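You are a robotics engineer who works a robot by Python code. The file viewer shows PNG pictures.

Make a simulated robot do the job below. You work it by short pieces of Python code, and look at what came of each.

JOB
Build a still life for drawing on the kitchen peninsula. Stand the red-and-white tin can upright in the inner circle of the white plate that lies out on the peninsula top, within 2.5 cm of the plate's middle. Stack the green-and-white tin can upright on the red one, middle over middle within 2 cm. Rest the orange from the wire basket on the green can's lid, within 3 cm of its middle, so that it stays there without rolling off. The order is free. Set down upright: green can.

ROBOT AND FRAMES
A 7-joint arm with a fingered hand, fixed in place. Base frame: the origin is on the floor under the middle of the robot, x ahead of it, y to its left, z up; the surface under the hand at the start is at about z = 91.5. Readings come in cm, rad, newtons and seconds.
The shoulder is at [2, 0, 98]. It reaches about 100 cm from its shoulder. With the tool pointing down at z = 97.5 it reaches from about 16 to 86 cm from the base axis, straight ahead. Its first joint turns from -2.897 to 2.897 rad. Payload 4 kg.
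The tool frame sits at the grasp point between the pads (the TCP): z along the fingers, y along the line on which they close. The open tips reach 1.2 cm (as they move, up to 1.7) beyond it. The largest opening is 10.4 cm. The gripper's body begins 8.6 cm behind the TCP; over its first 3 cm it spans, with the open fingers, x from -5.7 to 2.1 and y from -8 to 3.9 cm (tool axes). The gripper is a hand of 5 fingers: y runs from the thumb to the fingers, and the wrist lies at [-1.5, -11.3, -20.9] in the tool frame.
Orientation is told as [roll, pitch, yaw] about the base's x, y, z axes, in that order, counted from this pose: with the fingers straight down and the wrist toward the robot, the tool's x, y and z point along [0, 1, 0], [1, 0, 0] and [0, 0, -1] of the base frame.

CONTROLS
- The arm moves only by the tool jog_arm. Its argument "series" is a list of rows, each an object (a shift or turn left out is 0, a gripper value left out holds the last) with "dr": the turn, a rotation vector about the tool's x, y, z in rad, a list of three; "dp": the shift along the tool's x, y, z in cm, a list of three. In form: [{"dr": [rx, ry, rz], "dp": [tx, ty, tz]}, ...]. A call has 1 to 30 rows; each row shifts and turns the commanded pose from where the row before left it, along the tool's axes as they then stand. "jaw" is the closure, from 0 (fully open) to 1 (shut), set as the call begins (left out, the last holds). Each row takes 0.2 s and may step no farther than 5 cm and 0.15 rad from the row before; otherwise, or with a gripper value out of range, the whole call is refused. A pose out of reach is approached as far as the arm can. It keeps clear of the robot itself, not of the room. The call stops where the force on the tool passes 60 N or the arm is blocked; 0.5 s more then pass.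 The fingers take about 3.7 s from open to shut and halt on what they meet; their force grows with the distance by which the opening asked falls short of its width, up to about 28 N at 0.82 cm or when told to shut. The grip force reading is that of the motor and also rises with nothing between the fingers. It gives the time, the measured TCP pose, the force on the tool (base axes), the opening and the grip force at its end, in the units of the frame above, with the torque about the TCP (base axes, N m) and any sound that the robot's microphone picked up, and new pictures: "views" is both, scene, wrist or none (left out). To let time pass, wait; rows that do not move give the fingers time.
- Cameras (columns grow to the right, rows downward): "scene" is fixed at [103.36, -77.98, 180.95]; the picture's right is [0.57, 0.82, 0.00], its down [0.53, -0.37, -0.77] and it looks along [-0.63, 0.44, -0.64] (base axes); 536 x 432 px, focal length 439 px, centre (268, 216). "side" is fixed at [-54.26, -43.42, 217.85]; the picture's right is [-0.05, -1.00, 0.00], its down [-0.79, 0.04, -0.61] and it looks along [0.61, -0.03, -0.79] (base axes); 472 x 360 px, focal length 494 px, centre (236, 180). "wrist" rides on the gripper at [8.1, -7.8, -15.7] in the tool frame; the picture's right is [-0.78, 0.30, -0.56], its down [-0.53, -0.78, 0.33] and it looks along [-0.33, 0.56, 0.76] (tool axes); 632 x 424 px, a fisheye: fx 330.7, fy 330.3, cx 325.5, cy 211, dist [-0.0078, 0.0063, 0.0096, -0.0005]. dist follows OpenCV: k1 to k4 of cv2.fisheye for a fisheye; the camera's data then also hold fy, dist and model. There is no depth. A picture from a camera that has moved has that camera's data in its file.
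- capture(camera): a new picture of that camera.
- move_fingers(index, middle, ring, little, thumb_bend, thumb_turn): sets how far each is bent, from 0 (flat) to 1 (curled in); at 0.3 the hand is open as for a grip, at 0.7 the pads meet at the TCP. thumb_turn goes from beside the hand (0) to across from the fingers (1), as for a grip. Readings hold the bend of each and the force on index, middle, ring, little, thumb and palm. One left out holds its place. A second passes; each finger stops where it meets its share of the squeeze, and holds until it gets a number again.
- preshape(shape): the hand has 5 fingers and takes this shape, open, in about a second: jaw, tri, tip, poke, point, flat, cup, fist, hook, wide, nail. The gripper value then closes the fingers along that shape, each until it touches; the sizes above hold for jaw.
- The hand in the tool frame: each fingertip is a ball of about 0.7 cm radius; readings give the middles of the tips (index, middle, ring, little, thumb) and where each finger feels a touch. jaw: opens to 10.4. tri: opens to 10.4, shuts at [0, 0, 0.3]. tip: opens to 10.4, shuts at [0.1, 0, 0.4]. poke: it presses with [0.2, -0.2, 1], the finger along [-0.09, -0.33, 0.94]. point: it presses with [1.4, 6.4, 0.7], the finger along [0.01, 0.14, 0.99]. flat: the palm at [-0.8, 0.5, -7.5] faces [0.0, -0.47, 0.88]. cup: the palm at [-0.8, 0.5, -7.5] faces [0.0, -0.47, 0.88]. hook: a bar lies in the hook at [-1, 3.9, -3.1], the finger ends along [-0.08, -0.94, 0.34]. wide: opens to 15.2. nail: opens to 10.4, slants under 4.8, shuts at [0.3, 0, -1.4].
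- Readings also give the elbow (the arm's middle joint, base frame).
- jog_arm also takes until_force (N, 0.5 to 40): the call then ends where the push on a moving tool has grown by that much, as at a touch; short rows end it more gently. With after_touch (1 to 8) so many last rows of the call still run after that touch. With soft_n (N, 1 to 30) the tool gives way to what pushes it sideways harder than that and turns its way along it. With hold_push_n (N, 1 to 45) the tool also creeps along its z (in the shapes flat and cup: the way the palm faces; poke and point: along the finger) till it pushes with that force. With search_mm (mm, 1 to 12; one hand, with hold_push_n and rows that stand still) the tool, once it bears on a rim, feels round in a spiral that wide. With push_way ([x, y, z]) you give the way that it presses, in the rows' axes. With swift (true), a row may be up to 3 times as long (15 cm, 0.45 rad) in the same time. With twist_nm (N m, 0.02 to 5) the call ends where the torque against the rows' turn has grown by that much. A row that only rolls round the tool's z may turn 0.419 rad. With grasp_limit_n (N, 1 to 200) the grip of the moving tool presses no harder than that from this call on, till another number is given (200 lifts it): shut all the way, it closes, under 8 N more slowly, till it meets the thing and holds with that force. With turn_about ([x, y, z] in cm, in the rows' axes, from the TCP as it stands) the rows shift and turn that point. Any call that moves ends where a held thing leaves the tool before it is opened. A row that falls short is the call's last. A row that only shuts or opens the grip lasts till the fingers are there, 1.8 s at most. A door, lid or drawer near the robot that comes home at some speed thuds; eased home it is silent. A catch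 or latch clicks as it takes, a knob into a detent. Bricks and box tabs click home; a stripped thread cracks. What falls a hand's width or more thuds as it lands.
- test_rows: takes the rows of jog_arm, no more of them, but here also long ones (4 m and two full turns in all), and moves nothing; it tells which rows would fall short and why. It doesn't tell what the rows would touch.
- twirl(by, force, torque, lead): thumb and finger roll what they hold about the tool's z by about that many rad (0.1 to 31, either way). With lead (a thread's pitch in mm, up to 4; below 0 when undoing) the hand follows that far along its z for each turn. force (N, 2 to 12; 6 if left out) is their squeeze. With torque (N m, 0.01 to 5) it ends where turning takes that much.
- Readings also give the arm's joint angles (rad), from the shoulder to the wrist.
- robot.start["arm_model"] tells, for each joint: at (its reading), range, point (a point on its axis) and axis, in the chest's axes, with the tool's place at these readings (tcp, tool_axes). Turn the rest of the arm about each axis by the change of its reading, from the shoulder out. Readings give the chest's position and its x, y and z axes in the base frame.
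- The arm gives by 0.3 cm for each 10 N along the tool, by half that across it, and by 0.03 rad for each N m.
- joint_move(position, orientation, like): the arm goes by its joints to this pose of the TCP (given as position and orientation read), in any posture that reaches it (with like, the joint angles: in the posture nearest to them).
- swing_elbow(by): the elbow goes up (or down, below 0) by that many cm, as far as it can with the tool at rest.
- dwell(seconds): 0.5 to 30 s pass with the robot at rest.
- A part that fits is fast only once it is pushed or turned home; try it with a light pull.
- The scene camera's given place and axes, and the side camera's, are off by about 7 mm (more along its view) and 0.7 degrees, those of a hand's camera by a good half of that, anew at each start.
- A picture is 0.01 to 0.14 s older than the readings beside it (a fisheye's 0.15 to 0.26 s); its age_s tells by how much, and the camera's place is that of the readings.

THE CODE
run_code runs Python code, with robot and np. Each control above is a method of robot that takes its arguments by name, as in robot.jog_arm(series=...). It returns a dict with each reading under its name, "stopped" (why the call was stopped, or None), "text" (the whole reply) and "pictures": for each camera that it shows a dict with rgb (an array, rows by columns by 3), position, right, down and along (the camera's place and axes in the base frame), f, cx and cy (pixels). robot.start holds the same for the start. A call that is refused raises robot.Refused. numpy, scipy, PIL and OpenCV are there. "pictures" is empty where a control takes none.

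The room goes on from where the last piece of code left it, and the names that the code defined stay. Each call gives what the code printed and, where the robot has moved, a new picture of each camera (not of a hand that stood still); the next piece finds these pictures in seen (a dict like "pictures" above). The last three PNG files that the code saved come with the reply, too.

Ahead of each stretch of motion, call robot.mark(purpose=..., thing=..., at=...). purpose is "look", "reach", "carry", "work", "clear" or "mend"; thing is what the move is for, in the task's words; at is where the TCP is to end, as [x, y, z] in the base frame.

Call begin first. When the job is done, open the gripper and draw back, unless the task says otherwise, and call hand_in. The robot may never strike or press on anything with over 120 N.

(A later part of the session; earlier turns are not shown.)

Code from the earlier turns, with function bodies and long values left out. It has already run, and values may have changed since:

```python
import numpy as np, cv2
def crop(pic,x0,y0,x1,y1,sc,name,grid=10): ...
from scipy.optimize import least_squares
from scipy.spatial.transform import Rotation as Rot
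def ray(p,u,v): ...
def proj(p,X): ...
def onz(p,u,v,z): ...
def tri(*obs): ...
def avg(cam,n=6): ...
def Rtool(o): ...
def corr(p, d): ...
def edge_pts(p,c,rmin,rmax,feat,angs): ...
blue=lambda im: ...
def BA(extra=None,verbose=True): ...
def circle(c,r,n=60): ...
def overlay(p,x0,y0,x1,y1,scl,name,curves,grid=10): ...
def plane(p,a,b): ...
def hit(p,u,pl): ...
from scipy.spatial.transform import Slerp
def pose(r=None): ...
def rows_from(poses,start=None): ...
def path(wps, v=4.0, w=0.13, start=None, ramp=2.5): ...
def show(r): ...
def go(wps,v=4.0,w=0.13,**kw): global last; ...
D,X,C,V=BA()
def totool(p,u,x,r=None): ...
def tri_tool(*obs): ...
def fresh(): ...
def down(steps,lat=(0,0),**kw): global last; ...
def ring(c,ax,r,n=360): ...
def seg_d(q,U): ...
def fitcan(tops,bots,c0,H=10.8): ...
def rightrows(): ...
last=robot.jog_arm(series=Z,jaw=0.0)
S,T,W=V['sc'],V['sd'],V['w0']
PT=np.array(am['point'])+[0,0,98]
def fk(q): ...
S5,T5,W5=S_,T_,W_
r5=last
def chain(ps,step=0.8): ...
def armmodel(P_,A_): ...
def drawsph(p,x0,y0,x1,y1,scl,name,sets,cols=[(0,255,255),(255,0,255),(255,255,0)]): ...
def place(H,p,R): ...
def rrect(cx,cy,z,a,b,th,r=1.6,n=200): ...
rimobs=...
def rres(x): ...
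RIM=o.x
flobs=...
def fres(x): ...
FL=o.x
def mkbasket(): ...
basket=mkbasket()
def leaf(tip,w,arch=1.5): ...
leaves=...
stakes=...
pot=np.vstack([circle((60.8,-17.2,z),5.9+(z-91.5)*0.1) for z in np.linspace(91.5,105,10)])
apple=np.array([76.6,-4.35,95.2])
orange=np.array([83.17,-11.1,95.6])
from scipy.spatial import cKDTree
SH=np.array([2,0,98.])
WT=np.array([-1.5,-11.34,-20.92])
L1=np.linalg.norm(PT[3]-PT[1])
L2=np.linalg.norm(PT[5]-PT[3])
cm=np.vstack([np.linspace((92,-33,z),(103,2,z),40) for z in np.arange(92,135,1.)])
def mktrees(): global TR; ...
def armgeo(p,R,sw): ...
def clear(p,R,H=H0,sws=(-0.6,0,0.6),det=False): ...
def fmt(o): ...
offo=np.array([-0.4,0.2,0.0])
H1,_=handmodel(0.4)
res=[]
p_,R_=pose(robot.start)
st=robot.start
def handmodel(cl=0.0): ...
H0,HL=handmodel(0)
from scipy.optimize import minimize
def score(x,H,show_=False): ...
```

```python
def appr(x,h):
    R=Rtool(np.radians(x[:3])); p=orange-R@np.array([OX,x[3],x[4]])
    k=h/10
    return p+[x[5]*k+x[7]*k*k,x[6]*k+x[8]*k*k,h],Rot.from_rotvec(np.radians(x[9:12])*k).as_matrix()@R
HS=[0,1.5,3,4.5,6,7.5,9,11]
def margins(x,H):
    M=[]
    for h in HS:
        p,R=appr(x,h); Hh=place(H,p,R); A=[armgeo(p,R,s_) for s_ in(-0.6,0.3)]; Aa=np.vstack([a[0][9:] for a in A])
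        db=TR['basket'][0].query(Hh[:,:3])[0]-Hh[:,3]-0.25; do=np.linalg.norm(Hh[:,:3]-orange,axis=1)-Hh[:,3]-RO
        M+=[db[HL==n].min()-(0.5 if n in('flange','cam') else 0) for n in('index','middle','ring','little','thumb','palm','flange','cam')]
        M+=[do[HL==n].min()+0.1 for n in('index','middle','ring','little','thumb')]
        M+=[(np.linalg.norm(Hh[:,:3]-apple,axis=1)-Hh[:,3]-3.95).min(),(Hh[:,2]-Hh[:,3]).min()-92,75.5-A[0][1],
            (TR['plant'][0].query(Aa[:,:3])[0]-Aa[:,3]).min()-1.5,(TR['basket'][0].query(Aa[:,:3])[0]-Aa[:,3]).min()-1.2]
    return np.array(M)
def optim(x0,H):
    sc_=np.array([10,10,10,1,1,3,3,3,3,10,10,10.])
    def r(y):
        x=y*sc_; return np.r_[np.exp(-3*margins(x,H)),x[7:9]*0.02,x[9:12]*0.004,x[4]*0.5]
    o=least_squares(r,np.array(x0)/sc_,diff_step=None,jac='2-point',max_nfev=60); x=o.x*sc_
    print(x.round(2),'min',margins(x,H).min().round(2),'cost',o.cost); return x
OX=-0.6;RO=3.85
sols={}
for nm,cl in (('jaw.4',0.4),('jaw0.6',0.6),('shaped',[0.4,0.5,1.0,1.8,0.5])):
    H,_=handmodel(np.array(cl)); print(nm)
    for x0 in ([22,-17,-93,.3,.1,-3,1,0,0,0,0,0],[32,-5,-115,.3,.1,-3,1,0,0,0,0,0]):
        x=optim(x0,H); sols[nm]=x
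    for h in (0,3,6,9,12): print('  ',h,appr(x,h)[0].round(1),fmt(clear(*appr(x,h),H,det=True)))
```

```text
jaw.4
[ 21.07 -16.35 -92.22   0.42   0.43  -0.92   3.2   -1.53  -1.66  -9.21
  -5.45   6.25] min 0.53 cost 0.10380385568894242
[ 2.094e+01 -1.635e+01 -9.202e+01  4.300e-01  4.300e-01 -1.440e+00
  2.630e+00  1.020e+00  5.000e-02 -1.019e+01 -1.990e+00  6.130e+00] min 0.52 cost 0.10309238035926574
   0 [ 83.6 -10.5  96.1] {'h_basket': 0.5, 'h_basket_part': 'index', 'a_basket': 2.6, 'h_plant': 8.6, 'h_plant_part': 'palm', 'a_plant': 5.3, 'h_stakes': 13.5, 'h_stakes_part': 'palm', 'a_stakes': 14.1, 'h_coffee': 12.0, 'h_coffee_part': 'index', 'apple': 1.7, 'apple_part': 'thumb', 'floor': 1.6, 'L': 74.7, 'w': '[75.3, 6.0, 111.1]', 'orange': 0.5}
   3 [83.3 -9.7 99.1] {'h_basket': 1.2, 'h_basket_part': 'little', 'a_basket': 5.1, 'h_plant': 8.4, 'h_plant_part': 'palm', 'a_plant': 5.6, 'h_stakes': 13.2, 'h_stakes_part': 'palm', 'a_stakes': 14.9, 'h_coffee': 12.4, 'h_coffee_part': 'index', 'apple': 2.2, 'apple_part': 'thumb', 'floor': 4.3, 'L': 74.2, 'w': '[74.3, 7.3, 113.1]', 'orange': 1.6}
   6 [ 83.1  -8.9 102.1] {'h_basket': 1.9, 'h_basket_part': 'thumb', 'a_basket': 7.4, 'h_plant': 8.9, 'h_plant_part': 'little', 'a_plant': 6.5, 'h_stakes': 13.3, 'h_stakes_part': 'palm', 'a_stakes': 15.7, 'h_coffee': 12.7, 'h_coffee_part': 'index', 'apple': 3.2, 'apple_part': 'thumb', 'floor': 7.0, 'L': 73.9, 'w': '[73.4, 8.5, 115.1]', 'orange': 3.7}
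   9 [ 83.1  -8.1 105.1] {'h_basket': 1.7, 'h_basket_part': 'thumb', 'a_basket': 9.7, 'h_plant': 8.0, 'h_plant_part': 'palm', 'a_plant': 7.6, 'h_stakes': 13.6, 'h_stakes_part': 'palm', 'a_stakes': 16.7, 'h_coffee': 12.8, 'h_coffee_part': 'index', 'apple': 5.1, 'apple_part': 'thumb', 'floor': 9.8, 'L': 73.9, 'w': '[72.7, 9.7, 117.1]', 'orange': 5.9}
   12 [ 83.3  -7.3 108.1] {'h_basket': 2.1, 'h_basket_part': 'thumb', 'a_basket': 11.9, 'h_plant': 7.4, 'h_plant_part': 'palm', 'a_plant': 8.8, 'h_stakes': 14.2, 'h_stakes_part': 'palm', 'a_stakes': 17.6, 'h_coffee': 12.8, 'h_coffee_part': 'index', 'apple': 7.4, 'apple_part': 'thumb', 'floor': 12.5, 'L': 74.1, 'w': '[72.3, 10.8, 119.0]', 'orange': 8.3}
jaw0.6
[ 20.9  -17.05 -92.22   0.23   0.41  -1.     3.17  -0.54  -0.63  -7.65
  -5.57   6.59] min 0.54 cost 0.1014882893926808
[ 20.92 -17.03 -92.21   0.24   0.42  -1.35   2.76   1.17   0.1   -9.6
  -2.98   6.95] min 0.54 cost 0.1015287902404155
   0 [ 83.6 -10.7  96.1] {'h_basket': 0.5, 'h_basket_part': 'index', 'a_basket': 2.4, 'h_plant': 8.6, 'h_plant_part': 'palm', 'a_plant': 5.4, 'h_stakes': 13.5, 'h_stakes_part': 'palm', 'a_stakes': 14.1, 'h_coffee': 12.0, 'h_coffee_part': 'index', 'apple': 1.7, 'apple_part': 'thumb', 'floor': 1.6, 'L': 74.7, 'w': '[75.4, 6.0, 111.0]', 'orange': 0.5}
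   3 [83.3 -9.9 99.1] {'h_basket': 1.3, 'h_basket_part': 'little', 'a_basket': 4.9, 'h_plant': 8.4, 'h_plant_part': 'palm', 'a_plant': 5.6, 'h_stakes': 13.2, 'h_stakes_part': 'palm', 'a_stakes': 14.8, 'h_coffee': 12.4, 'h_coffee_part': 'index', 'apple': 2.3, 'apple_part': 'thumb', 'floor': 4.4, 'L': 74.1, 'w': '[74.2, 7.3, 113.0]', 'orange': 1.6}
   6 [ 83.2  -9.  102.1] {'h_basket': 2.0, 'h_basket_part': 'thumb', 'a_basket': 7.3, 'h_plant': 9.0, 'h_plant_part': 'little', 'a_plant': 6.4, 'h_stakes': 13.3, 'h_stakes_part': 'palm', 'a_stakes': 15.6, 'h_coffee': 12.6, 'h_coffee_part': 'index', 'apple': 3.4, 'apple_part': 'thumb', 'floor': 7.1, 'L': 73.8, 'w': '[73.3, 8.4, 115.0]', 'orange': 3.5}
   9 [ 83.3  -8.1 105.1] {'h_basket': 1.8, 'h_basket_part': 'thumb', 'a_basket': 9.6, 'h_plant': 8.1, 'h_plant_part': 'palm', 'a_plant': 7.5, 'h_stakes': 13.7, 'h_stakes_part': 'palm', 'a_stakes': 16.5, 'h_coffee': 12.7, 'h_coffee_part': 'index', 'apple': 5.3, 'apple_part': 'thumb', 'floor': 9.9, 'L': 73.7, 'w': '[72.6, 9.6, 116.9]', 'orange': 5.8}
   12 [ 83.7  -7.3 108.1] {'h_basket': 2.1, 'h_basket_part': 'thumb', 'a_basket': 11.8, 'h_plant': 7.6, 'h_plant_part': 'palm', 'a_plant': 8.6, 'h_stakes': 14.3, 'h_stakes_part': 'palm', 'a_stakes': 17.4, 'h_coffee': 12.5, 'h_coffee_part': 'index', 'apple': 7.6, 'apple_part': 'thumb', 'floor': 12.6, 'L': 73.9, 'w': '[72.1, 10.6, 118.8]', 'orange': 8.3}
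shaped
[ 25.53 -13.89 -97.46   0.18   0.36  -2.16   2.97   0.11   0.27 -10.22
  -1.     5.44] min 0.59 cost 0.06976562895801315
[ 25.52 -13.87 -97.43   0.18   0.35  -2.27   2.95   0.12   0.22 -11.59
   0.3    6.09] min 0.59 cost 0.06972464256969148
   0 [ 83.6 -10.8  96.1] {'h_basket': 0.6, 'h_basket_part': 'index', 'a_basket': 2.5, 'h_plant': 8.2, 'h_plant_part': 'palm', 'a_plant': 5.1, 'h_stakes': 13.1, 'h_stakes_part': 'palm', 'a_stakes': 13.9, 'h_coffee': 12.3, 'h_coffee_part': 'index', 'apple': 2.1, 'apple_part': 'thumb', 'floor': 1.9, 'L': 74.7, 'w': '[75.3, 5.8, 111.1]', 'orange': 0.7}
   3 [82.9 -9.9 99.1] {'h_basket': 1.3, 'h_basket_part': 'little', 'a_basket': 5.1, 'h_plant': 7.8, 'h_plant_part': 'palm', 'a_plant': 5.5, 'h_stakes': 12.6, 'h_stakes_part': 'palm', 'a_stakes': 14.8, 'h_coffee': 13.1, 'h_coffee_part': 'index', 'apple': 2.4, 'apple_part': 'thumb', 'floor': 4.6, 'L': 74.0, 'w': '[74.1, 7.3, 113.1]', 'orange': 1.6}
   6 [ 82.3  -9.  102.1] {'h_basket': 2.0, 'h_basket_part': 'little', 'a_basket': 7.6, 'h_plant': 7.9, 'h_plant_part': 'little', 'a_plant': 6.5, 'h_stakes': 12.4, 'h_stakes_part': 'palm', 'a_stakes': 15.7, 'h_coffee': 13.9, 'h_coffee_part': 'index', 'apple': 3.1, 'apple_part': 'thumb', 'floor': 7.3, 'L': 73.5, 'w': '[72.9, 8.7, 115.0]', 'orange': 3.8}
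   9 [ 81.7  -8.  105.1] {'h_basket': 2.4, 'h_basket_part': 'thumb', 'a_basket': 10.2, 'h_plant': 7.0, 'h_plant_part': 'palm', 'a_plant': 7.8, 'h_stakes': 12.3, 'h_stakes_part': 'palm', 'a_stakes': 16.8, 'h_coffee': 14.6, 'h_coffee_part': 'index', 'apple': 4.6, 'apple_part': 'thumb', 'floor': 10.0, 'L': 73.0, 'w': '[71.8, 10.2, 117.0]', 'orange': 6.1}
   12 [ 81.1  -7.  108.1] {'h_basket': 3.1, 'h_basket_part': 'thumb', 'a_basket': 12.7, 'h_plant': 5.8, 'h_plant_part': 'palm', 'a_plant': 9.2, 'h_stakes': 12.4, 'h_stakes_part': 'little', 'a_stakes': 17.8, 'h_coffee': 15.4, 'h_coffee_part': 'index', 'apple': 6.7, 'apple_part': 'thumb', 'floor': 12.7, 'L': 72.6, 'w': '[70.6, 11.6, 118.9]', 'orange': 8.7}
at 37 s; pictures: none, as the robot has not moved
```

```python
xg=np.array([21.5,-16.3,-92.5,0.4,0.3,-2.0,2.9,0,0,-10,-1.5,6.0])
H1,_=handmodel(0.4); print(margins(xg,H1).min())
ph,Rh=appr(xg,13)
p_,R_=pose(); sl=Slerp([0,1],Rot.from_matrix([R_,Rh])); RR=lambda k: sl(k).as_matrix()
wps=[((31,-55,122),RR(.1)),((39,-28,123),RR(.35)),((49,-6,122),RR(.6)),((65,1,118),RR(.85)),((76.5,-3,112.5),RR(1)),(ph,Rh)]
ps=path(wps,4.5); print(len(ps),ph)
def ik(p,R,q):
    q=np.array(q,float)
    for i in range(30):
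        t,Rt,P_,A_=fk(q); e=np.r_[p-t,30*Rot.from_matrix(R@Rt.T).as_rotvec()]
        J=np.vstack([np.cross(A_,t-P_).T,30*A_.T]); q+=J.T@np.linalg.solve(J@J.T+1*np.eye(6),e)*0.7
    return q
q=last['joint angles']
for p,R in ps:
    q=ik(p,R,q); c=clear(p,R,H0,sws=(-1,0,1)); print(p.round(0),q.round(2),{k:round(c[k],1) for k in('h_basket','h_plant','a_plant','h_stakes','a_stakes','L')})
for h in (10,6,3,0): q=ik(*appr(xg,h),q); print(q.round(2))
print(robot.test_rows(series=rows_from(ps))['text'])
print(robot.test_rows(series=rows_from(ps[1::2]+[appr(xg,h) for h in(13,10,8,6,4,2,0)]))['text'])
print('cup',onz(T,40,97,91.5),'bottle',onz(T,60,68,91.5))
```

```text
0.4612698051617685
27 [ 81.04072927  -6.82607119 108.96670112]
[ 24. -69. 119.] [ 1.16  0.79 -0.79  0.51  0.95  1.36 -0.21] {'h_basket': np.float64(72.6), 'h_plant': np.float64(50.9), 'a_plant': np.float64(32.8), 'h_stakes': np.float64(53.1), 'a_stakes': np.float64(39.1), 'L': np.float64(73.6)}
[ 25. -66. 120.] [ 1.05  0.71 -0.82  0.65  0.91  1.31 -0.22] {'h_basket': np.float64(70.2), 'h_plant': np.float64(48.2), 'a_plant': np.float64(30.0), 'h_stakes': np.float64(50.1), 'a_stakes': np.float64(36.1), 'L': np.float64(72.0)}
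[ 27. -63. 121.] [ 0.9   0.61 -0.86  0.81  0.85  1.25 -0.22] {'h_basket': np.float64(66.5), 'h_plant': np.float64(44.3), 'a_plant': np.float64(27.1), 'h_stakes': np.float64(45.9), 'a_stakes': np.float64(32.9), 'L': np.float64(69.9)}
[ 29. -59. 122.] [ 0.75  0.52 -0.9   0.95  0.77  1.19 -0.19] {'h_basket': np.float64(62.7), 'h_plant': np.float64(40.5), 'a_plant': np.float64(25.0), 'h_stakes': np.float64(41.7), 'a_stakes': np.float64(30.9), 'L': np.float64(67.6)}
[ 31. -55. 122.] [ 0.58  0.42 -0.95  1.08  0.67  1.12 -0.13] {'h_basket': np.float64(59.0), 'h_plant': np.float64(36.8), 'a_plant': np.float64(23.9), 'h_stakes': np.float64(37.6), 'a_stakes': np.float64(29.9), 'L': np.float64(65.2)}
[ 32. -51. 122.] [ 0.38  0.32 -1.01  1.2   0.54  1.04 -0.05] {'h_basket': np.float64(55.3), 'h_plant': np.float64(33.2), 'a_plant': np.float64(24.0), 'h_stakes': np.float64(33.7), 'a_stakes': np.float64(30.2), 'L': np.float64(62.6)}
[ 34. -47. 122.] [ 0.15  0.2  -1.08  1.31  0.36  0.96  0.09] {'h_basket': np.float64(51.7), 'h_plant': np.float64(29.8), 'a_plant': np.float64(25.0), 'h_stakes': np.float64(30.1), 'a_stakes': np.float64(31.2), 'L': np.float64(60.2)}
[ 35. -43. 123.] [-0.12  0.06 -1.13  1.41  0.06  0.9   0.33] {'h_basket': np.float64(48.3), 'h_plant': np.float64(26.8), 'a_plant': np.float64(27.1), 'h_stakes': np.float64(26.8), 'a_stakes': np.float64(31.2), 'L': np.float64(57.8)}
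[ 36. -38. 123.] [-0.28 -0.11 -1.02  1.49 -0.33  0.91  0.66] {'h_basket': np.float64(45.1), 'h_plant': np.float64(24.0), 'a_plant': np.float64(29.7), 'h_stakes': np.float64(23.7), 'a_stakes': np.float64(30.3), 'L': np.float64(55.7)}
[ 37. -34. 123.] [-0.26 -0.2  -0.82  1.56 -0.55  0.96  0.88] {'h_basket': np.float64(42.0), 'h_plant': np.float64(21.6), 'a_plant': np.float64(30.7), 'h_stakes': np.float64(21.1), 'a_stakes': np.float64(28.1), 'L': np.float64(54.0)}
[ 38. -30. 123.] [-0.24 -0.24 -0.66  1.61 -0.68  1.01  1.06] {'h_basket': np.float64(39.0), 'h_plant': np.float64(19.6), 'a_plant': np.float64(30.9), 'h_stakes': np.float64(19.1), 'a_stakes': np.float64(26.4), 'L': np.float64(52.6)}
[ 40. -26. 123.] [-0.24 -0.25 -0.53  1.65 -0.76  1.06  1.21] {'h_basket': np.float64(36.1), 'h_plant': np.float64(16.7), 'a_plant': np.float64(29.3), 'h_stakes': np.float64(17.8), 'a_stakes': np.float64(25.1), 'L': np.float64(51.6)}
[ 41. -22. 123.] [-0.25 -0.24 -0.42  1.67 -0.83  1.13  1.34] {'h_basket': np.float64(33.5), 'h_plant': np.float64(14.0), 'a_plant': np.float64(28.3), 'h_stakes': np.float64(17.5), 'a_stakes': np.float64(24.7), 'L': np.float64(51.0)}
[ 43. -18. 123.] [-0.28 -0.22 -0.32  1.68 -0.88  1.19  1.46] {'h_basket': np.float64(31.2), 'h_plant': np.float64(11.9), 'a_plant': np.float64(27.9), 'h_stakes': np.float64(16.2), 'a_stakes': np.float64(25.1), 'L': np.float64(50.9)}
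[ 44. -14. 123.] [-0.3  -0.18 -0.24  1.66 -0.92  1.26  1.57] {'h_basket': np.float64(29.2), 'h_plant': np.float64(10.7), 'a_plant': np.float64(27.7), 'h_stakes': np.float64(13.4), 'a_stakes': np.float64(25.7), 'L': np.float64(51.2)}
[ 46. -10. 122.] [-0.34 -0.12 -0.17  1.63 -0.96  1.32  1.67] {'h_basket': np.float64(27.3), 'h_plant': np.float64(9.7), 'a_plant': np.float64(27.9), 'h_stakes': np.float64(11.1), 'a_stakes': np.float64(26.5), 'L': np.float64(52.0)}
[ 49.  -6. 122.] [-0.37 -0.04 -0.13  1.58 -0.99  1.37  1.76] {'h_basket': np.float64(25.3), 'h_plant': np.float64(8.1), 'a_plant': np.float64(26.6), 'h_stakes': np.float64(9.4), 'a_stakes': np.float64(27.3), 'L': np.float64(53.5)}
[ 52.  -4. 121.] [-0.39  0.07 -0.1   1.5  -1.02  1.4   1.82] {'h_basket': np.float64(22.9), 'h_plant': np.float64(7.0), 'a_plant': np.float64(24.5), 'h_stakes': np.float64(8.2), 'a_stakes': np.float64(27.2), 'L': np.float64(55.5)}
[ 56.  -2. 121.] [-0.4   0.18 -0.09  1.41 -1.05  1.41  1.87] {'h_basket': np.float64(20.5), 'h_plant': np.float64(6.3), 'a_plant': np.float64(22.2), 'h_stakes': np.float64(8.3), 'a_stakes': np.float64(26.0), 'L': np.float64(57.8)}
[ 60.   0. 120.] [-0.41  0.3  -0.09  1.31 -1.07  1.42  1.9 ] {'h_basket': np.float64(18.2), 'h_plant': np.float64(6.1), 'a_plant': np.float64(20.0), 'h_stakes': np.float64(8.8), 'a_stakes': np.float64(24.7), 'L': np.float64(60.3)}
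[ 64.   1. 118.] [-0.41  0.42 -0.1   1.19 -1.09  1.42  1.91] {'h_basket': np.float64(15.7), 'h_plant': np.float64(6.2), 'a_plant': np.float64(17.7), 'h_stakes': np.float64(9.0), 'a_stakes': np.float64(23.4), 'L': np.float64(62.9)}
[ 68.   1. 117.] [-0.39  0.54 -0.11  1.08 -1.11  1.41  1.92] {'h_basket': np.float64(12.4), 'h_plant': np.float64(4.5), 'a_plant': np.float64(15.4), 'h_stakes': np.float64(9.4), 'a_stakes': np.float64(22.0), 'L': np.float64(65.2)}
[ 72.  -1. 115.] [-0.35  0.65 -0.13  0.97 -1.12  1.38  1.92] {'h_basket': np.float64(9.0), 'h_plant': np.float64(3.7), 'a_plant': np.float64(13.0), 'h_stakes': np.float64(9.5), 'a_stakes': np.float64(20.5), 'L': np.float64(67.2)}
[ 75.  -2. 113.] [-0.31  0.76 -0.14  0.86 -1.12  1.35  1.91] {'h_basket': np.float64(6.2), 'h_plant': np.float64(3.5), 'a_plant': np.float64(10.7), 'h_stakes': np.float64(10.3), 'a_stakes': np.float64(19.0), 'L': np.float64(69.1)}
[ 78.  -4. 111.] [-0.26  0.86 -0.14  0.74 -1.11  1.32  1.88] {'h_basket': np.float64(5.1), 'h_plant': np.float64(4.6), 'a_plant': np.float64(8.5), 'h_stakes': np.float64(11.5), 'a_stakes': np.float64(17.6), 'L': np.float64(70.8)}
[ 80.  -6. 110.] [-0.22  0.92 -0.13  0.67 -1.1   1.3   1.86] {'h_basket': np.float64(3.8), 'h_plant': np.float64(5.5), 'a_plant': np.float64(7.0), 'h_stakes': np.float64(12.2), 'a_stakes': np.float64(16.4), 'L': np.float64(71.8)}
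[ 81.  -7. 109.] [-0.21  0.95 -0.13  0.64 -1.1   1.29  1.86] {'h_basket': np.float64(3.4), 'h_plant': np.float64(5.7), 'a_plant': np.float64(6.4), 'h_stakes': np.float64(12.4), 'a_stakes': np.float64(15.9), 'L': np.float64(72.1)}
[-0.18  1.   -0.11  0.6  -1.07  1.3   1.87]
[-0.14  1.07 -0.09  0.53 -1.02  1.32  1.89]
[-0.12  1.13 -0.06  0.47 -0.98  1.34  1.89]
[-0.09  1.21 -0.04  0.38 -0.95  1.36  1.88]
every row is in reach
fingertips at the last pose, as now bent (base frame): [[82.3, -11.9, 111.8], [80.6, -12.4, 111.0], [79.0, -12.7, 110.8], [76.8, -12.1, 111.7], [80.8, -1.8, 105.8]]
every row is in reach
fingertips at the last pose, as now bent (base frame): [[84.2, -16.3, 97.5], [82.4, -16.5, 96.8], [80.8, -16.5, 96.5], [78.7, -15.8, 97.7], [84.0, -5.0, 94.0]]
cup [84.47446995 21.43291293 91.5       ] bottle [100.56556382  16.68885573  91.5       ]
at 37 s; pictures: scene, wrist, side
```

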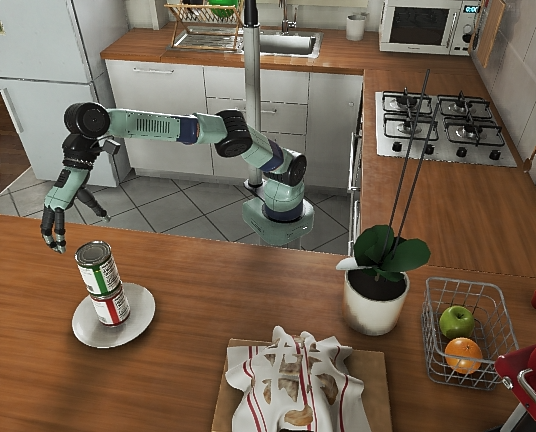

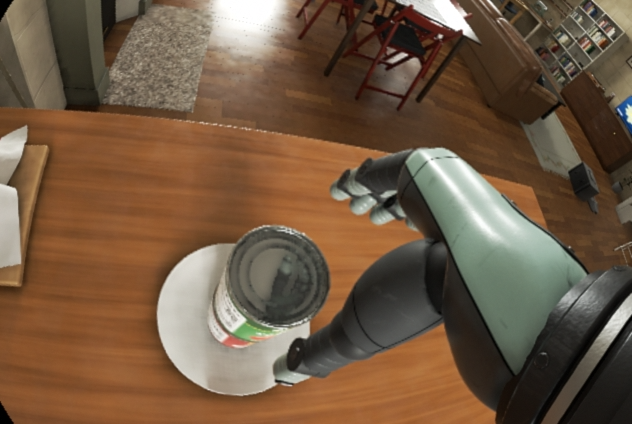

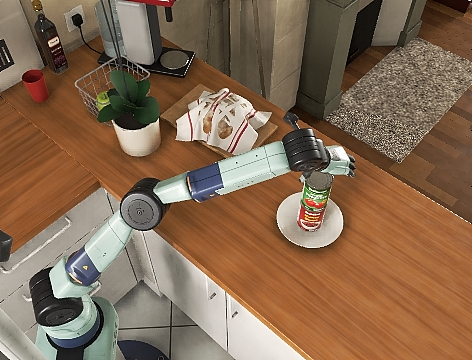

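```python
ph,Rh=appr(xg,13.5)
wps=[((31,-55,122),RR(.1)),((39,-28,123),RR(.35)),((49,-5,122),RR(.6)),((65,2.5,119),RR(.85)),((77.5,-1.5,113.5),RR(1)),(ph,Rh)]
print({k:round(min(clear(p,R,H0,sws=(-1,0,1))[k] for p,R in path(wps,4.5)),1) for k in('h_basket','h_plant','a_plant','h_stakes')},len(path(wps,4.5)))
robot.mark(purpose='reach',thing='orange in the wire basket',at=appr(xg,0)[0].tolist())
go(wps,v=4.5,jaw=0.08);
```

```text
{'h_basket': np.float64(3.7), 'h_plant': np.float64(5.5), 'a_plant': np.float64(6.6), 'h_stakes': np.float64(9.1)} 27
27 rows
t: 43.0
position: [81.13, -6.76, 109.34]
orientation: [0.405, -0.519, -1.483]
ft_force: [0.3, -0.3, 0.7]
moment: [-0.02, -0.02, -0.03]
opening: 9.65
grasp_force: 0.0
shape: jaw
bend: [0.33, 0.33, 0.33, 0.33, 0.33, 0.98]
finger forces: [0.0, 0.0, 0.1, 0.0, 0.0, 0.0]
fingertips: [[0.64, 5.55, 0.48], [-1.14, 5.49, 0.51], [-2.73, 5.53, 0.06], [-4.32, 5.4, -1.85], [0.01, -5.53, 0.31]]
joint angles: [-0.213, 0.948, -0.14, 0.632, -1.101, 1.288, 1.847]
elbow: [32.48, 6.47, 120.13]
joints allow a turn about the tool's z of: [0.175, -2.618]
chest position: [-0.02, -0.02, 98.02]
chest axes: [[1.0, 0.0, 0.0], [0.0, 1.0, 0.0], [0.0, 0.0, 1.0]]
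at 43 s; pictures: scene, wrist, side
```

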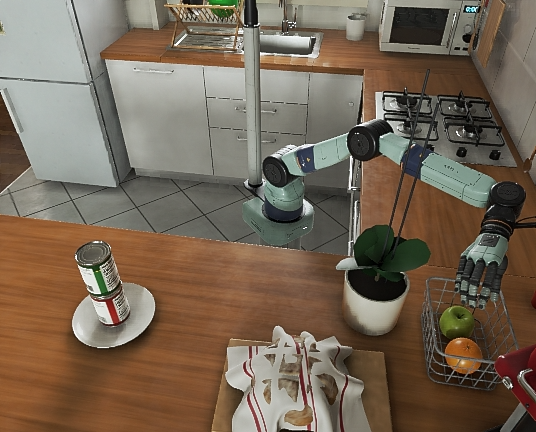

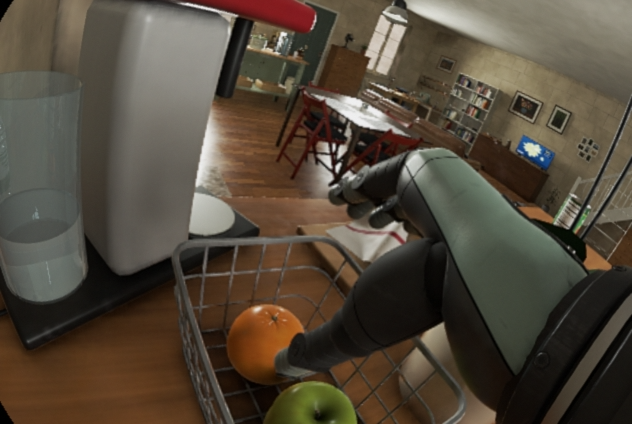

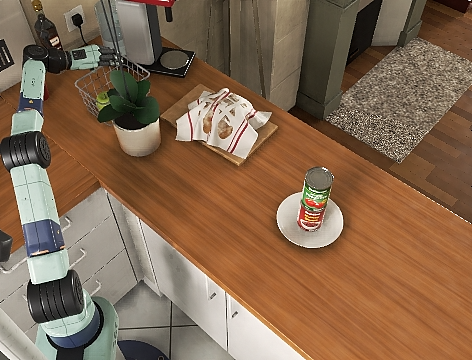

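```python
r6=last; w6=avg('wrist',4); sc6=avg('scene',4); sd6=avg('side',3)
S6,T6,W6=corr(sc6,D[0]),corr(sd6,D[1]),corr(w6,D[2])
def sil(p,c,r,n=60):
    d=c-p['position'];L=np.linalg.norm(d);d/=L;return ring(c-d*r*r/L,d,r*np.sqrt(1-(r/L)**2),n)
p_,R_=pose(); tp=np.array(last['fingertips'])@R_.T+p_
overlay(W6,160,220,480,424,4,'a.png',[basket[:200],basket[-200:],sil(W6,orange,3.85),sil(W6,apple,3.9)])
overlay(S6,410,250,536,400,8,'b.png',[basket[-200:],sil(S6,orange,3.85)]+[sil(S6,t,.7,14) for t in tp])
crop(W6,215,295,365,424,8,'c.png',grid=5)
```

```text
at 43 s; pictures: a.png, b.png, c.png
```

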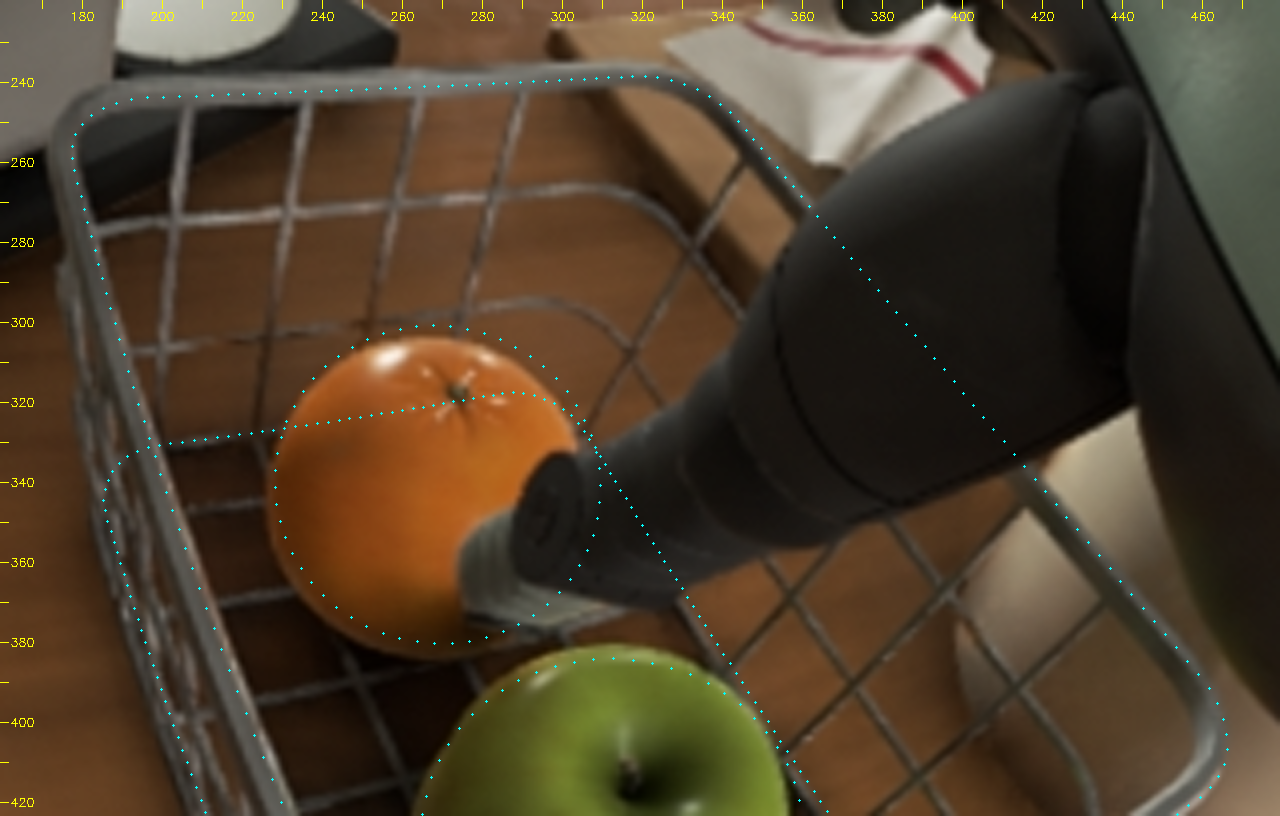

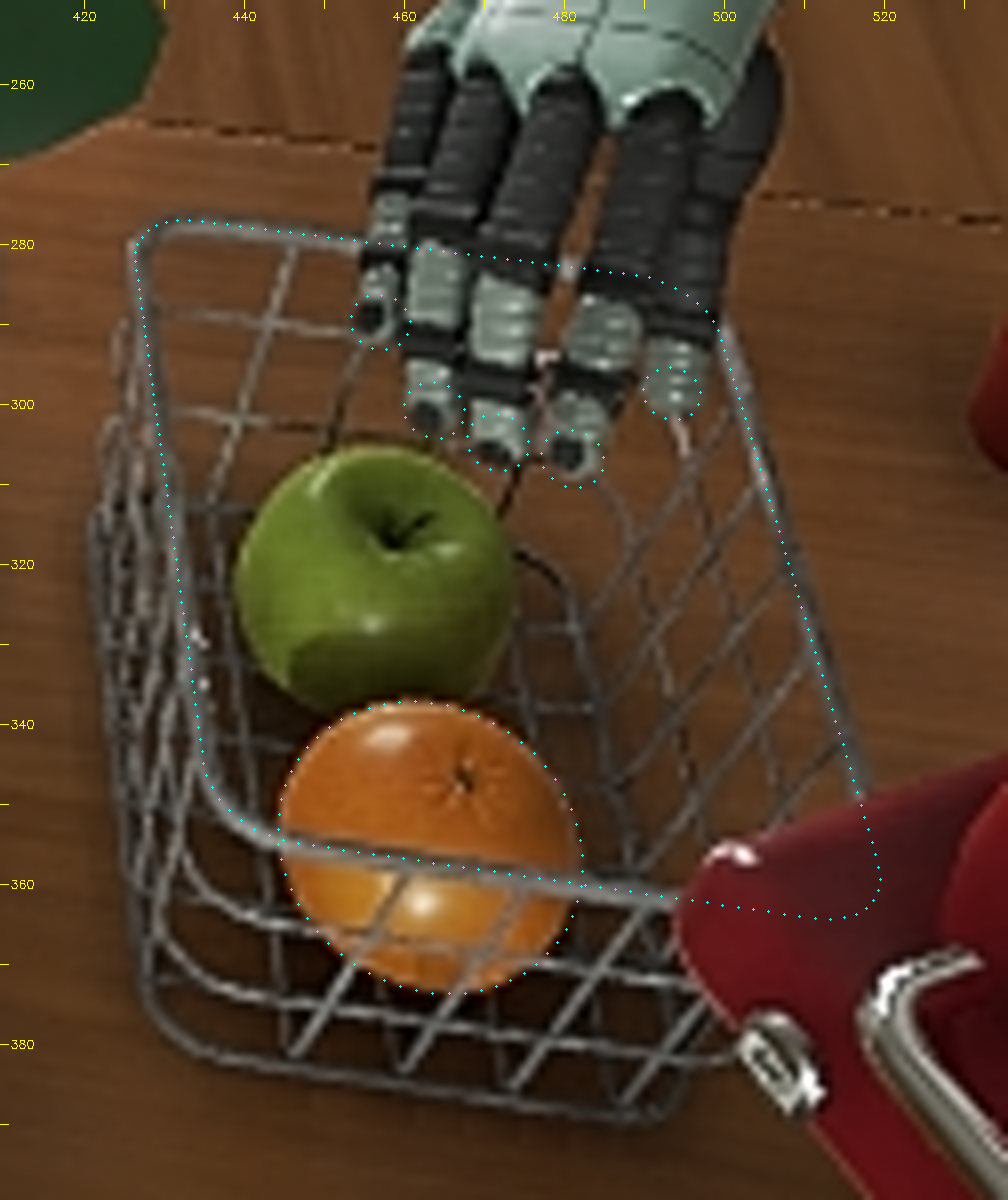

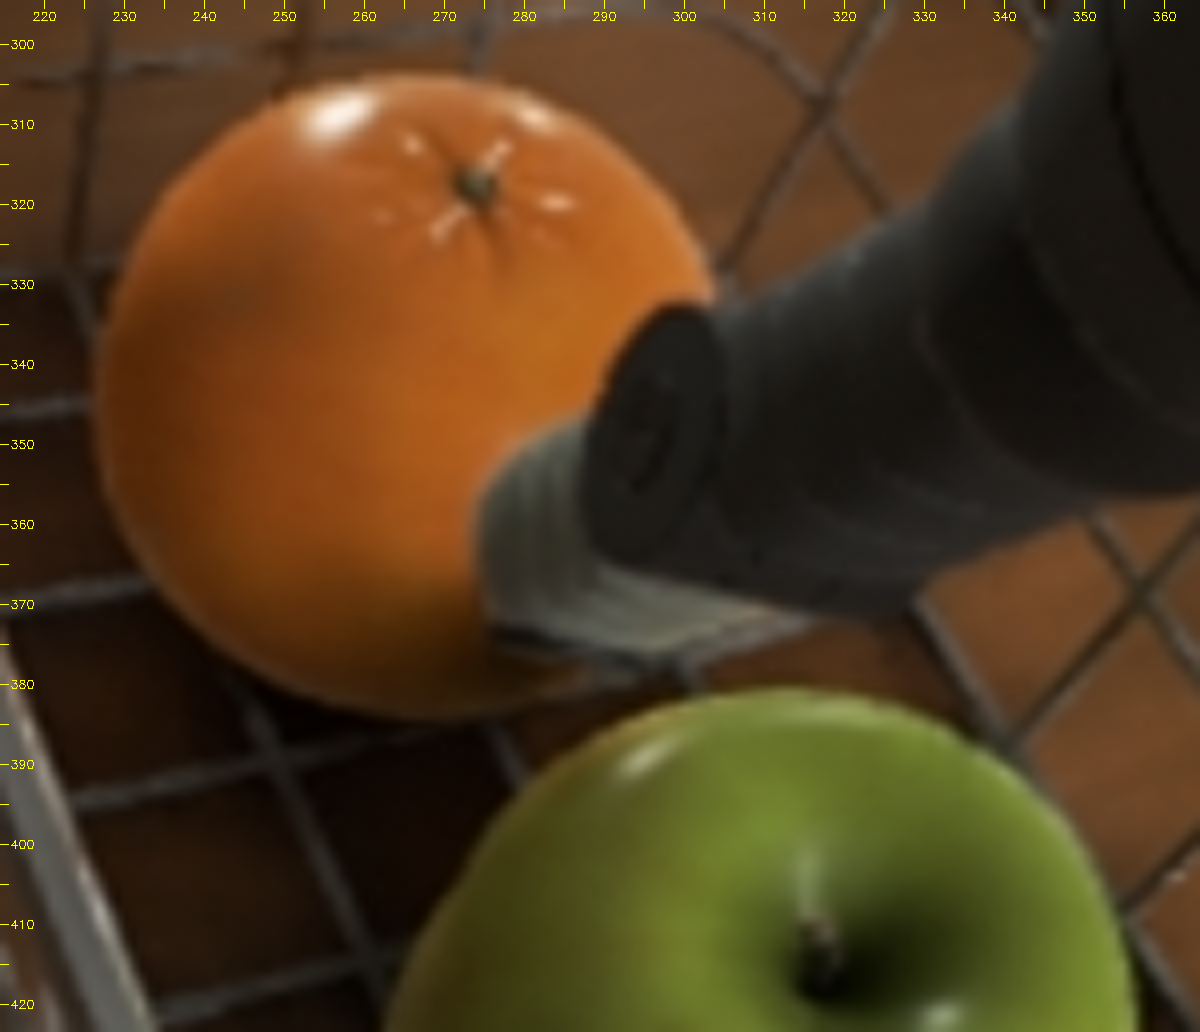

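```python
oobs=[(W6,[(266,303.7),(250,307.5),(235,318.5),(228,332),(226,346),(230,363),(242,376.5),(255,382.5),(268,384.3),(283,381),(303.5,331),(297,319),(283,307.5)]),
(S6,[(444.3,353),(447,344.5),(453,339),(461,337),(470,339.3),(478,346),(481.8,357),(479.5,366),(473,372),(465,373.7),(456,371.3),(448,364)])]
o=least_squares(lambda x:np.concatenate([seg_d(proj(p,sil(p,x[:3],x[3],200)),U)/(2 if p.get('model') else 1) for p,U in oobs]),np.r_[orange,3.85]); print(o.x,np.abs(o.fun).max())
orange=o.x[:3];RO=o.x[3]
print('navel',tri((W6,274,318),(S6,467.3,347)),'apple stem',tri((W6,316.5,417),(S6,459,316.8)))
rimobs2=rimobs+[(W6,[(175,254),(184,244),(205,241.5),(260,240.3),(315,238),(335,243),(350,259),(180,280),(200,335),(220,395),(425,347),(450,376),(463,402),(457,418)])]
o=least_squares(lambda x:np.concatenate([seg_d(proj(p,rrect(*x)),U)/(2 if p is W6 else 1) for p,U in rimobs2]),RIM,loss='soft_l1'); RIM=o.x; print(RIM.round(2),np.abs(o.fun).max())
flobs2=flobs+[(W6,[(205,329.5),(224,327),(335,380),(350,402),(190,370)])]
o=least_squares(lambda x:np.concatenate([seg_d(proj(p,rrect(RIM[0],RIM[1],91.7,x[0],x[1],RIM[5],RIM[6])),U) for p,U in flobs2]),FL,loss='soft_l1'); FL=o.x; print(FL)
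basket=mkbasket(); mktrees(); apple=np.array([76.7,-4.6,95.4])
OX=-0.45
x2=optim(xg,H1)
xg=np.r_[x2[:4],0.3,-2.0,2.9,0,0,-10,-1.5,6.0]
for h in (0,1,2,3,4.5,6,9,12): print('  ',h,appr(xg,h)[0].round(1),fmt(clear(*appr(xg,h),H1,det=True)))
overlay(W6,160,220,480,424,4,'a.png',[basket[:200],basket[-200:],sil(W6,orange,RO),sil(W6,apple,3.9),basket[200*10:200*11],basket[200*20:200*21]])
```

```text
[ 83.15004467 -10.81729087  95.27736606   3.86562524] 0.8494189949438027
navel (array([ 83.33, -11.14,  98.88]), [0.11, 0.11]) apple stem (array([76.81, -4.43, 97.28]), [0.15, 0.15])
[ 79.84  -7.67 103.09  10.72   8.17  -0.78   1.72] 1.644778488123554
[9.9682327  7.01907644]
[ 1.632e+01 -1.678e+01 -8.703e+01  3.400e-01  4.100e-01 -7.200e-01
  2.950e+00 -1.000e-01 -4.000e-02 -8.570e+00 -5.610e+00  6.540e+00] min 0.57 cost 0.08165245672866092
   0 [ 83.5 -10.4  95.6] {'h_basket': 0.5, 'h_basket_part': 'index', 'a_basket': 2.5, 'h_plant': 9.0, 'h_plant_part': 'palm', 'a_plant': 5.1, 'h_stakes': 13.9, 'h_stakes_part': 'palm', 'a_stakes': 13.9, 'h_coffee': 11.7, 'h_coffee_part': 'index', 'apple': 1.0, 'apple_part': 'thumb', 'floor': 1.0, 'L': 74.7, 'w': '[75.3, 5.8, 111.1]', 'orange': 0.6}
   1 [ 83.3 -10.1  96.6] {'h_basket': 0.8, 'h_basket_part': 'little', 'a_basket': 3.4, 'h_plant': 8.8, 'h_plant_part': 'palm', 'a_plant': 5.1, 'h_stakes': 13.6, 'h_stakes_part': 'palm', 'a_stakes': 14.2, 'h_coffee': 12.0, 'h_coffee_part': 'index', 'apple': 1.0, 'apple_part': 'thumb', 'floor': 1.9, 'L': 74.5, 'w': '[74.9, 6.2, 111.8]', 'orange': 0.8}
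   2 [83.1 -9.8 97.6] {'h_basket': 1.0, 'h_basket_part': 'little', 'a_basket': 4.3, 'h_plant': 8.6, 'h_plant_part': 'palm', 'a_plant': 5.3, 'h_stakes': 13.5, 'h_stakes_part': 'palm', 'a_stakes': 14.4, 'h_coffee': 12.2, 'h_coffee_part': 'index', 'apple': 1.1, 'apple_part': 'thumb', 'floor': 2.9, 'L': 74.2, 'w': '[74.5, 6.7, 112.5]', 'orange': 1.1}
   3 [82.9 -9.5 98.6] {'h_basket': 1.2, 'h_basket_part': 'little', 'a_basket': 5.1, 'h_plant': 8.6, 'h_plant_part': 'palm', 'a_plant': 5.5, 'h_stakes': 13.4, 'h_stakes_part': 'palm', 'a_stakes': 14.7, 'h_coffee': 12.4, 'h_coffee_part': 'index', 'apple': 1.2, 'apple_part': 'thumb', 'floor': 3.8, 'L': 74.0, 'w': '[74.1, 7.2, 113.2]', 'orange': 1.6}
   4.5 [ 82.6  -9.1 100.1] {'h_basket': 1.5, 'h_basket_part': 'little', 'a_basket': 6.4, 'h_plant': 8.6, 'h_plant_part': 'little', 'a_plant': 5.9, 'h_stakes': 13.2, 'h_stakes_part': 'palm', 'a_stakes': 15.1, 'h_coffee': 12.8, 'h_coffee_part': 'index', 'apple': 1.3, 'apple_part': 'thumb', 'floor': 5.1, 'L': 73.7, 'w': '[73.5, 7.8, 114.2]', 'orange': 2.7}
   6 [ 82.3  -8.6 101.6] {'h_basket': 1.9, 'h_basket_part': 'little', 'a_basket': 7.7, 'h_plant': 8.7, 'h_plant_part': 'little', 'a_plant': 6.4, 'h_stakes': 13.1, 'h_stakes_part': 'palm', 'a_stakes': 15.5, 'h_coffee': 13.2, 'h_coffee_part': 'index', 'apple': 1.7, 'apple_part': 'thumb', 'floor': 6.5, 'L': 73.4, 'w': '[72.8, 8.5, 115.2]', 'orange': 3.7}
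   9 [ 81.7  -7.7 104.6] {'h_basket': 2.8, 'h_basket_part': 'thumb', 'a_basket': 10.3, 'h_plant': 7.4, 'h_plant_part': 'palm', 'a_plant': 7.6, 'h_stakes': 13.0, 'h_stakes_part': 'palm', 'a_stakes': 16.4, 'h_coffee': 13.9, 'h_coffee_part': 'index', 'apple': 3.4, 'apple_part': 'thumb', 'floor': 9.2, 'L': 72.9, 'w': '[71.6, 9.7, 117.3]', 'orange': 6.0}
   12 [ 81.1  -6.9 107.6] {'h_basket': 3.3, 'h_basket_part': 'thumb', 'a_basket': 12.9, 'h_plant': 6.2, 'h_plant_part': 'palm', 'a_plant': 9.0, 'h_stakes': 12.9, 'h_stakes_part': 'little', 'a_stakes': 17.3, 'h_coffee': 14.7, 'h_coffee_part': 'index', 'apple': 5.6, 'apple_part': 'thumb', 'floor': 12.0, 'L': 72.4, 'w': '[70.3, 10.9, 119.3]', 'orange': 8.5}
at 43 s; pictures: a.png
```

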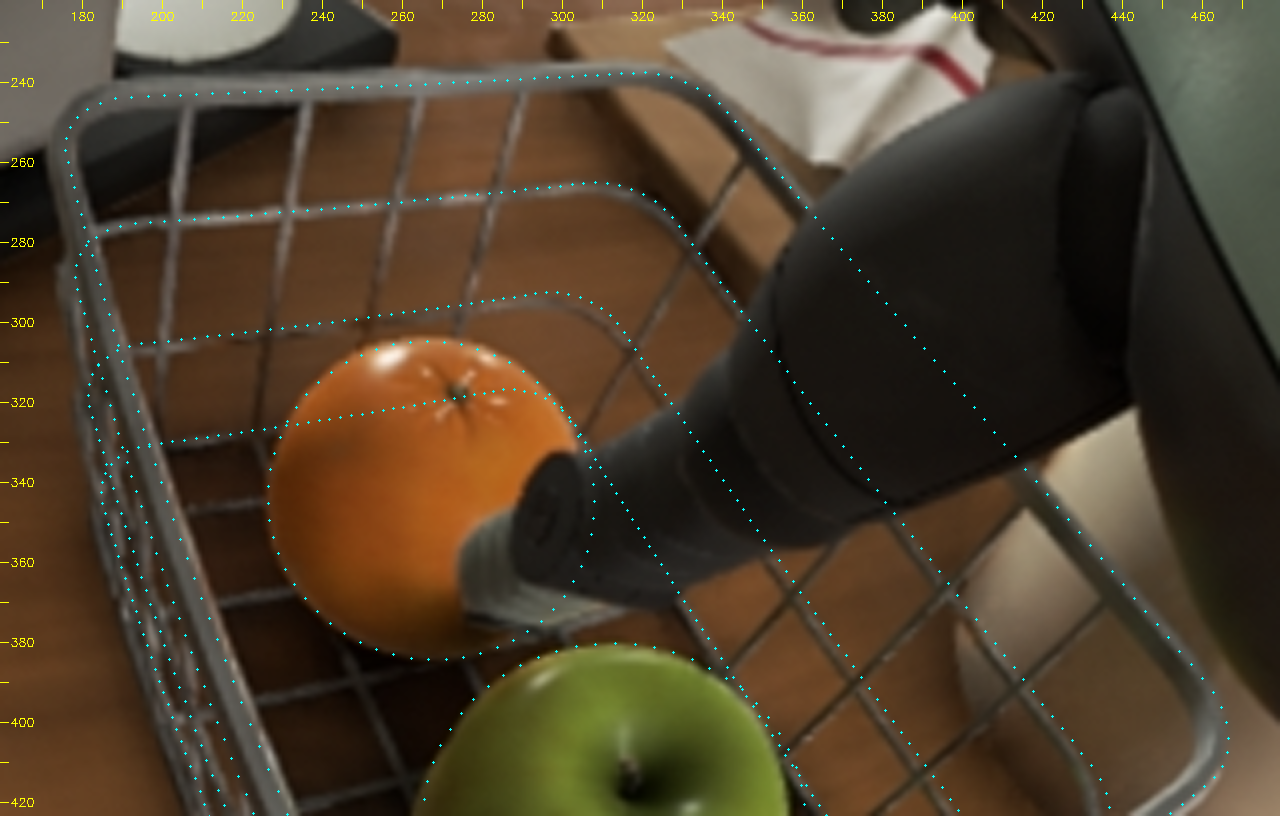

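```python
OX=-0.55
xg=np.array([18.5,-16.3,-89.5,0.33,0.12,-1.7,2.9,0,0,-8.5,-2.5,5.0])
for h in (0,1,2,3.5,6,9,12): print('  ',h,appr(xg,h)[0].round(1),fmt(clear(*appr(xg,h),H1,det=True)))
wps=[appr(xg,8),appr(xg,3.5)]
m={k:round(min(clear(p,R,H1)[k] for p,R in path(wps,1.0)),1) for k in('h_basket','h_plant','a_plant','apple')};print(m)
if min(m.values())>0.9:
    robot.mark(purpose='reach',thing='orange in the wire basket',at=appr(xg,0)[0].tolist())
    go(wps,v=2.0)
    S_,T_,W_=fresh()
    print(fmt(clear(*pose(),H1,det=True)))
    overlay(W_,140,100,500,424,3.5,'a.png',[basket[:200],basket[-200:],sil(W_,orange,RO),sil(W_,apple,3.9)],grid=20)
    crop(S_,410,230,536,400,7,'b.png')
```

```text
0 [ 83.6 -10.4  95.5] {'h_basket': 0.5, 'h_basket_part': 'index', 'a_basket': 2.3, 'h_plant': 8.9, 'h_plant_part': 'palm', 'a_plant': 5.3, 'h_stakes': 13.9, 'h_stakes_part': 'palm', 'a_stakes': 14.0, 'h_coffee': 11.7, 'h_coffee_part': 'index', 'apple': 1.3, 'apple_part': 'thumb', 'floor': 1.0, 'L': 74.8, 'w': '[75.4, 5.8, 110.9]', 'orange': 0.6}
   1 [ 83.5 -10.1  96.5] {'h_basket': 0.8, 'h_basket_part': 'little', 'a_basket': 3.2, 'h_plant': 8.8, 'h_plant_part': 'palm', 'a_plant': 5.3, 'h_stakes': 13.6, 'h_stakes_part': 'palm', 'a_stakes': 14.2, 'h_coffee': 12.0, 'h_coffee_part': 'index', 'apple': 1.3, 'apple_part': 'thumb', 'floor': 1.9, 'L': 74.6, 'w': '[75.0, 6.3, 111.6]', 'orange': 0.7}
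   2 [83.3 -9.8 97.5] {'h_basket': 1.0, 'h_basket_part': 'little', 'a_basket': 4.0, 'h_plant': 8.6, 'h_plant_part': 'palm', 'a_plant': 5.4, 'h_stakes': 13.4, 'h_stakes_part': 'palm', 'a_stakes': 14.5, 'h_coffee': 12.2, 'h_coffee_part': 'index', 'apple': 1.4, 'apple_part': 'thumb', 'floor': 2.8, 'L': 74.4, 'w': '[74.7, 6.7, 112.3]', 'orange': 1.0}
   3.5 [83.  -9.4 99. ] {'h_basket': 1.3, 'h_basket_part': 'little', 'a_basket': 5.4, 'h_plant': 8.5, 'h_plant_part': 'palm', 'a_plant': 5.6, 'h_stakes': 13.3, 'h_stakes_part': 'palm', 'a_stakes': 14.9, 'h_coffee': 12.5, 'h_coffee_part': 'index', 'apple': 1.7, 'apple_part': 'thumb', 'floor': 4.2, 'L': 74.1, 'w': '[74.1, 7.4, 113.4]', 'orange': 1.8}
   6 [ 82.6  -8.7 101.5] {'h_basket': 1.9, 'h_basket_part': 'little', 'a_basket': 7.5, 'h_plant': 8.6, 'h_plant_part': 'little', 'a_plant': 6.4, 'h_stakes': 13.1, 'h_stakes_part': 'palm', 'a_stakes': 15.6, 'h_coffee': 13.1, 'h_coffee_part': 'index', 'apple': 2.3, 'apple_part': 'thumb', 'floor': 6.5, 'L': 73.7, 'w': '[73.2, 8.4, 115.1]', 'orange': 3.6}
   9 [ 82.1  -7.8 104.5] {'h_basket': 2.3, 'h_basket_part': 'thumb', 'a_basket': 10.1, 'h_plant': 7.6, 'h_plant_part': 'palm', 'a_plant': 7.6, 'h_stakes': 13.0, 'h_stakes_part': 'palm', 'a_stakes': 16.4, 'h_coffee': 13.8, 'h_coffee_part': 'index', 'apple': 3.8, 'apple_part': 'thumb', 'floor': 9.3, 'L': 73.2, 'w': '[72.0, 9.6, 117.3]', 'orange': 5.9}
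   12 [ 81.6  -6.9 107.5] {'h_basket': 2.7, 'h_basket_part': 'thumb', 'a_basket': 12.7, 'h_plant': 6.3, 'h_plant_part': 'palm', 'a_plant': 8.9, 'h_stakes': 13.0, 'h_stakes_part': 'palm', 'a_stakes': 17.3, 'h_coffee': 14.5, 'h_coffee_part': 'index', 'apple': 6.0, 'apple_part': 'thumb', 'floor': 12.1, 'L': 72.9, 'w': '[70.9, 10.8, 119.3]', 'orange': 8.4}
{'h_basket': np.float64(1.3), 'h_plant': np.float64(5.8), 'a_plant': np.float64(5.6), 'apple': np.float64(1.7)}
8 rows
t: 45.0
position: [83.06, -9.25, 99.02]
orientation: [0.339, -0.338, -1.537]
ft_force: [0.2, 0.2, 0.3]
moment: [0.01, 0.03, -0.03]
opening: 9.65
grasp_force: 0.0
shape: jaw
bend: [0.33, 0.33, 0.33, 0.33, 0.33, 0.98]
finger forces: [0.0, 0.0, 0.1, 0.1, 0.0, 0.0]
fingertips: [[0.64, 5.55, 0.48], [-1.14, 5.49, 0.51], [-2.73, 5.53, 0.06], [-4.32, 5.4, -1.85], [0.01, -5.53, 0.31]]
joint angles: [-0.119, 1.136, -0.075, 0.452, -0.956, 1.34, 1.822]
elbow: [36.19, 4.38, 113.93]
joints allow a turn about the tool's z of: [0.0, -2.618]
chest position: [-0.03, -0.02, 98.02]
chest axes: [[1.0, 0.0, 0.0001], [0.0, 1.0, 0.0], [-0.0001, 0.0, 1.0]]
{'h_basket': 1.4, 'h_basket_part': 'little', 'a_basket': 5.4, 'h_plant': 8.6, 'h_plant_part': 'palm', 'a_plant': 5.8, 'h_stakes': 13.4, 'h_stakes_part': 'palm', 'a_stakes': 15.0, 'h_coffee': 12.5, 'h_coffee_part': 'index', 'apple': 1.7, 'apple_part': 'thumb', 'floor': 4.3, 'L': 74.1, 'w': '[74.1, 7.5, 113.4]', 'orange': 1.7}
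at 45 s; pictures: scene, wrist, side, a.png, b.png
```

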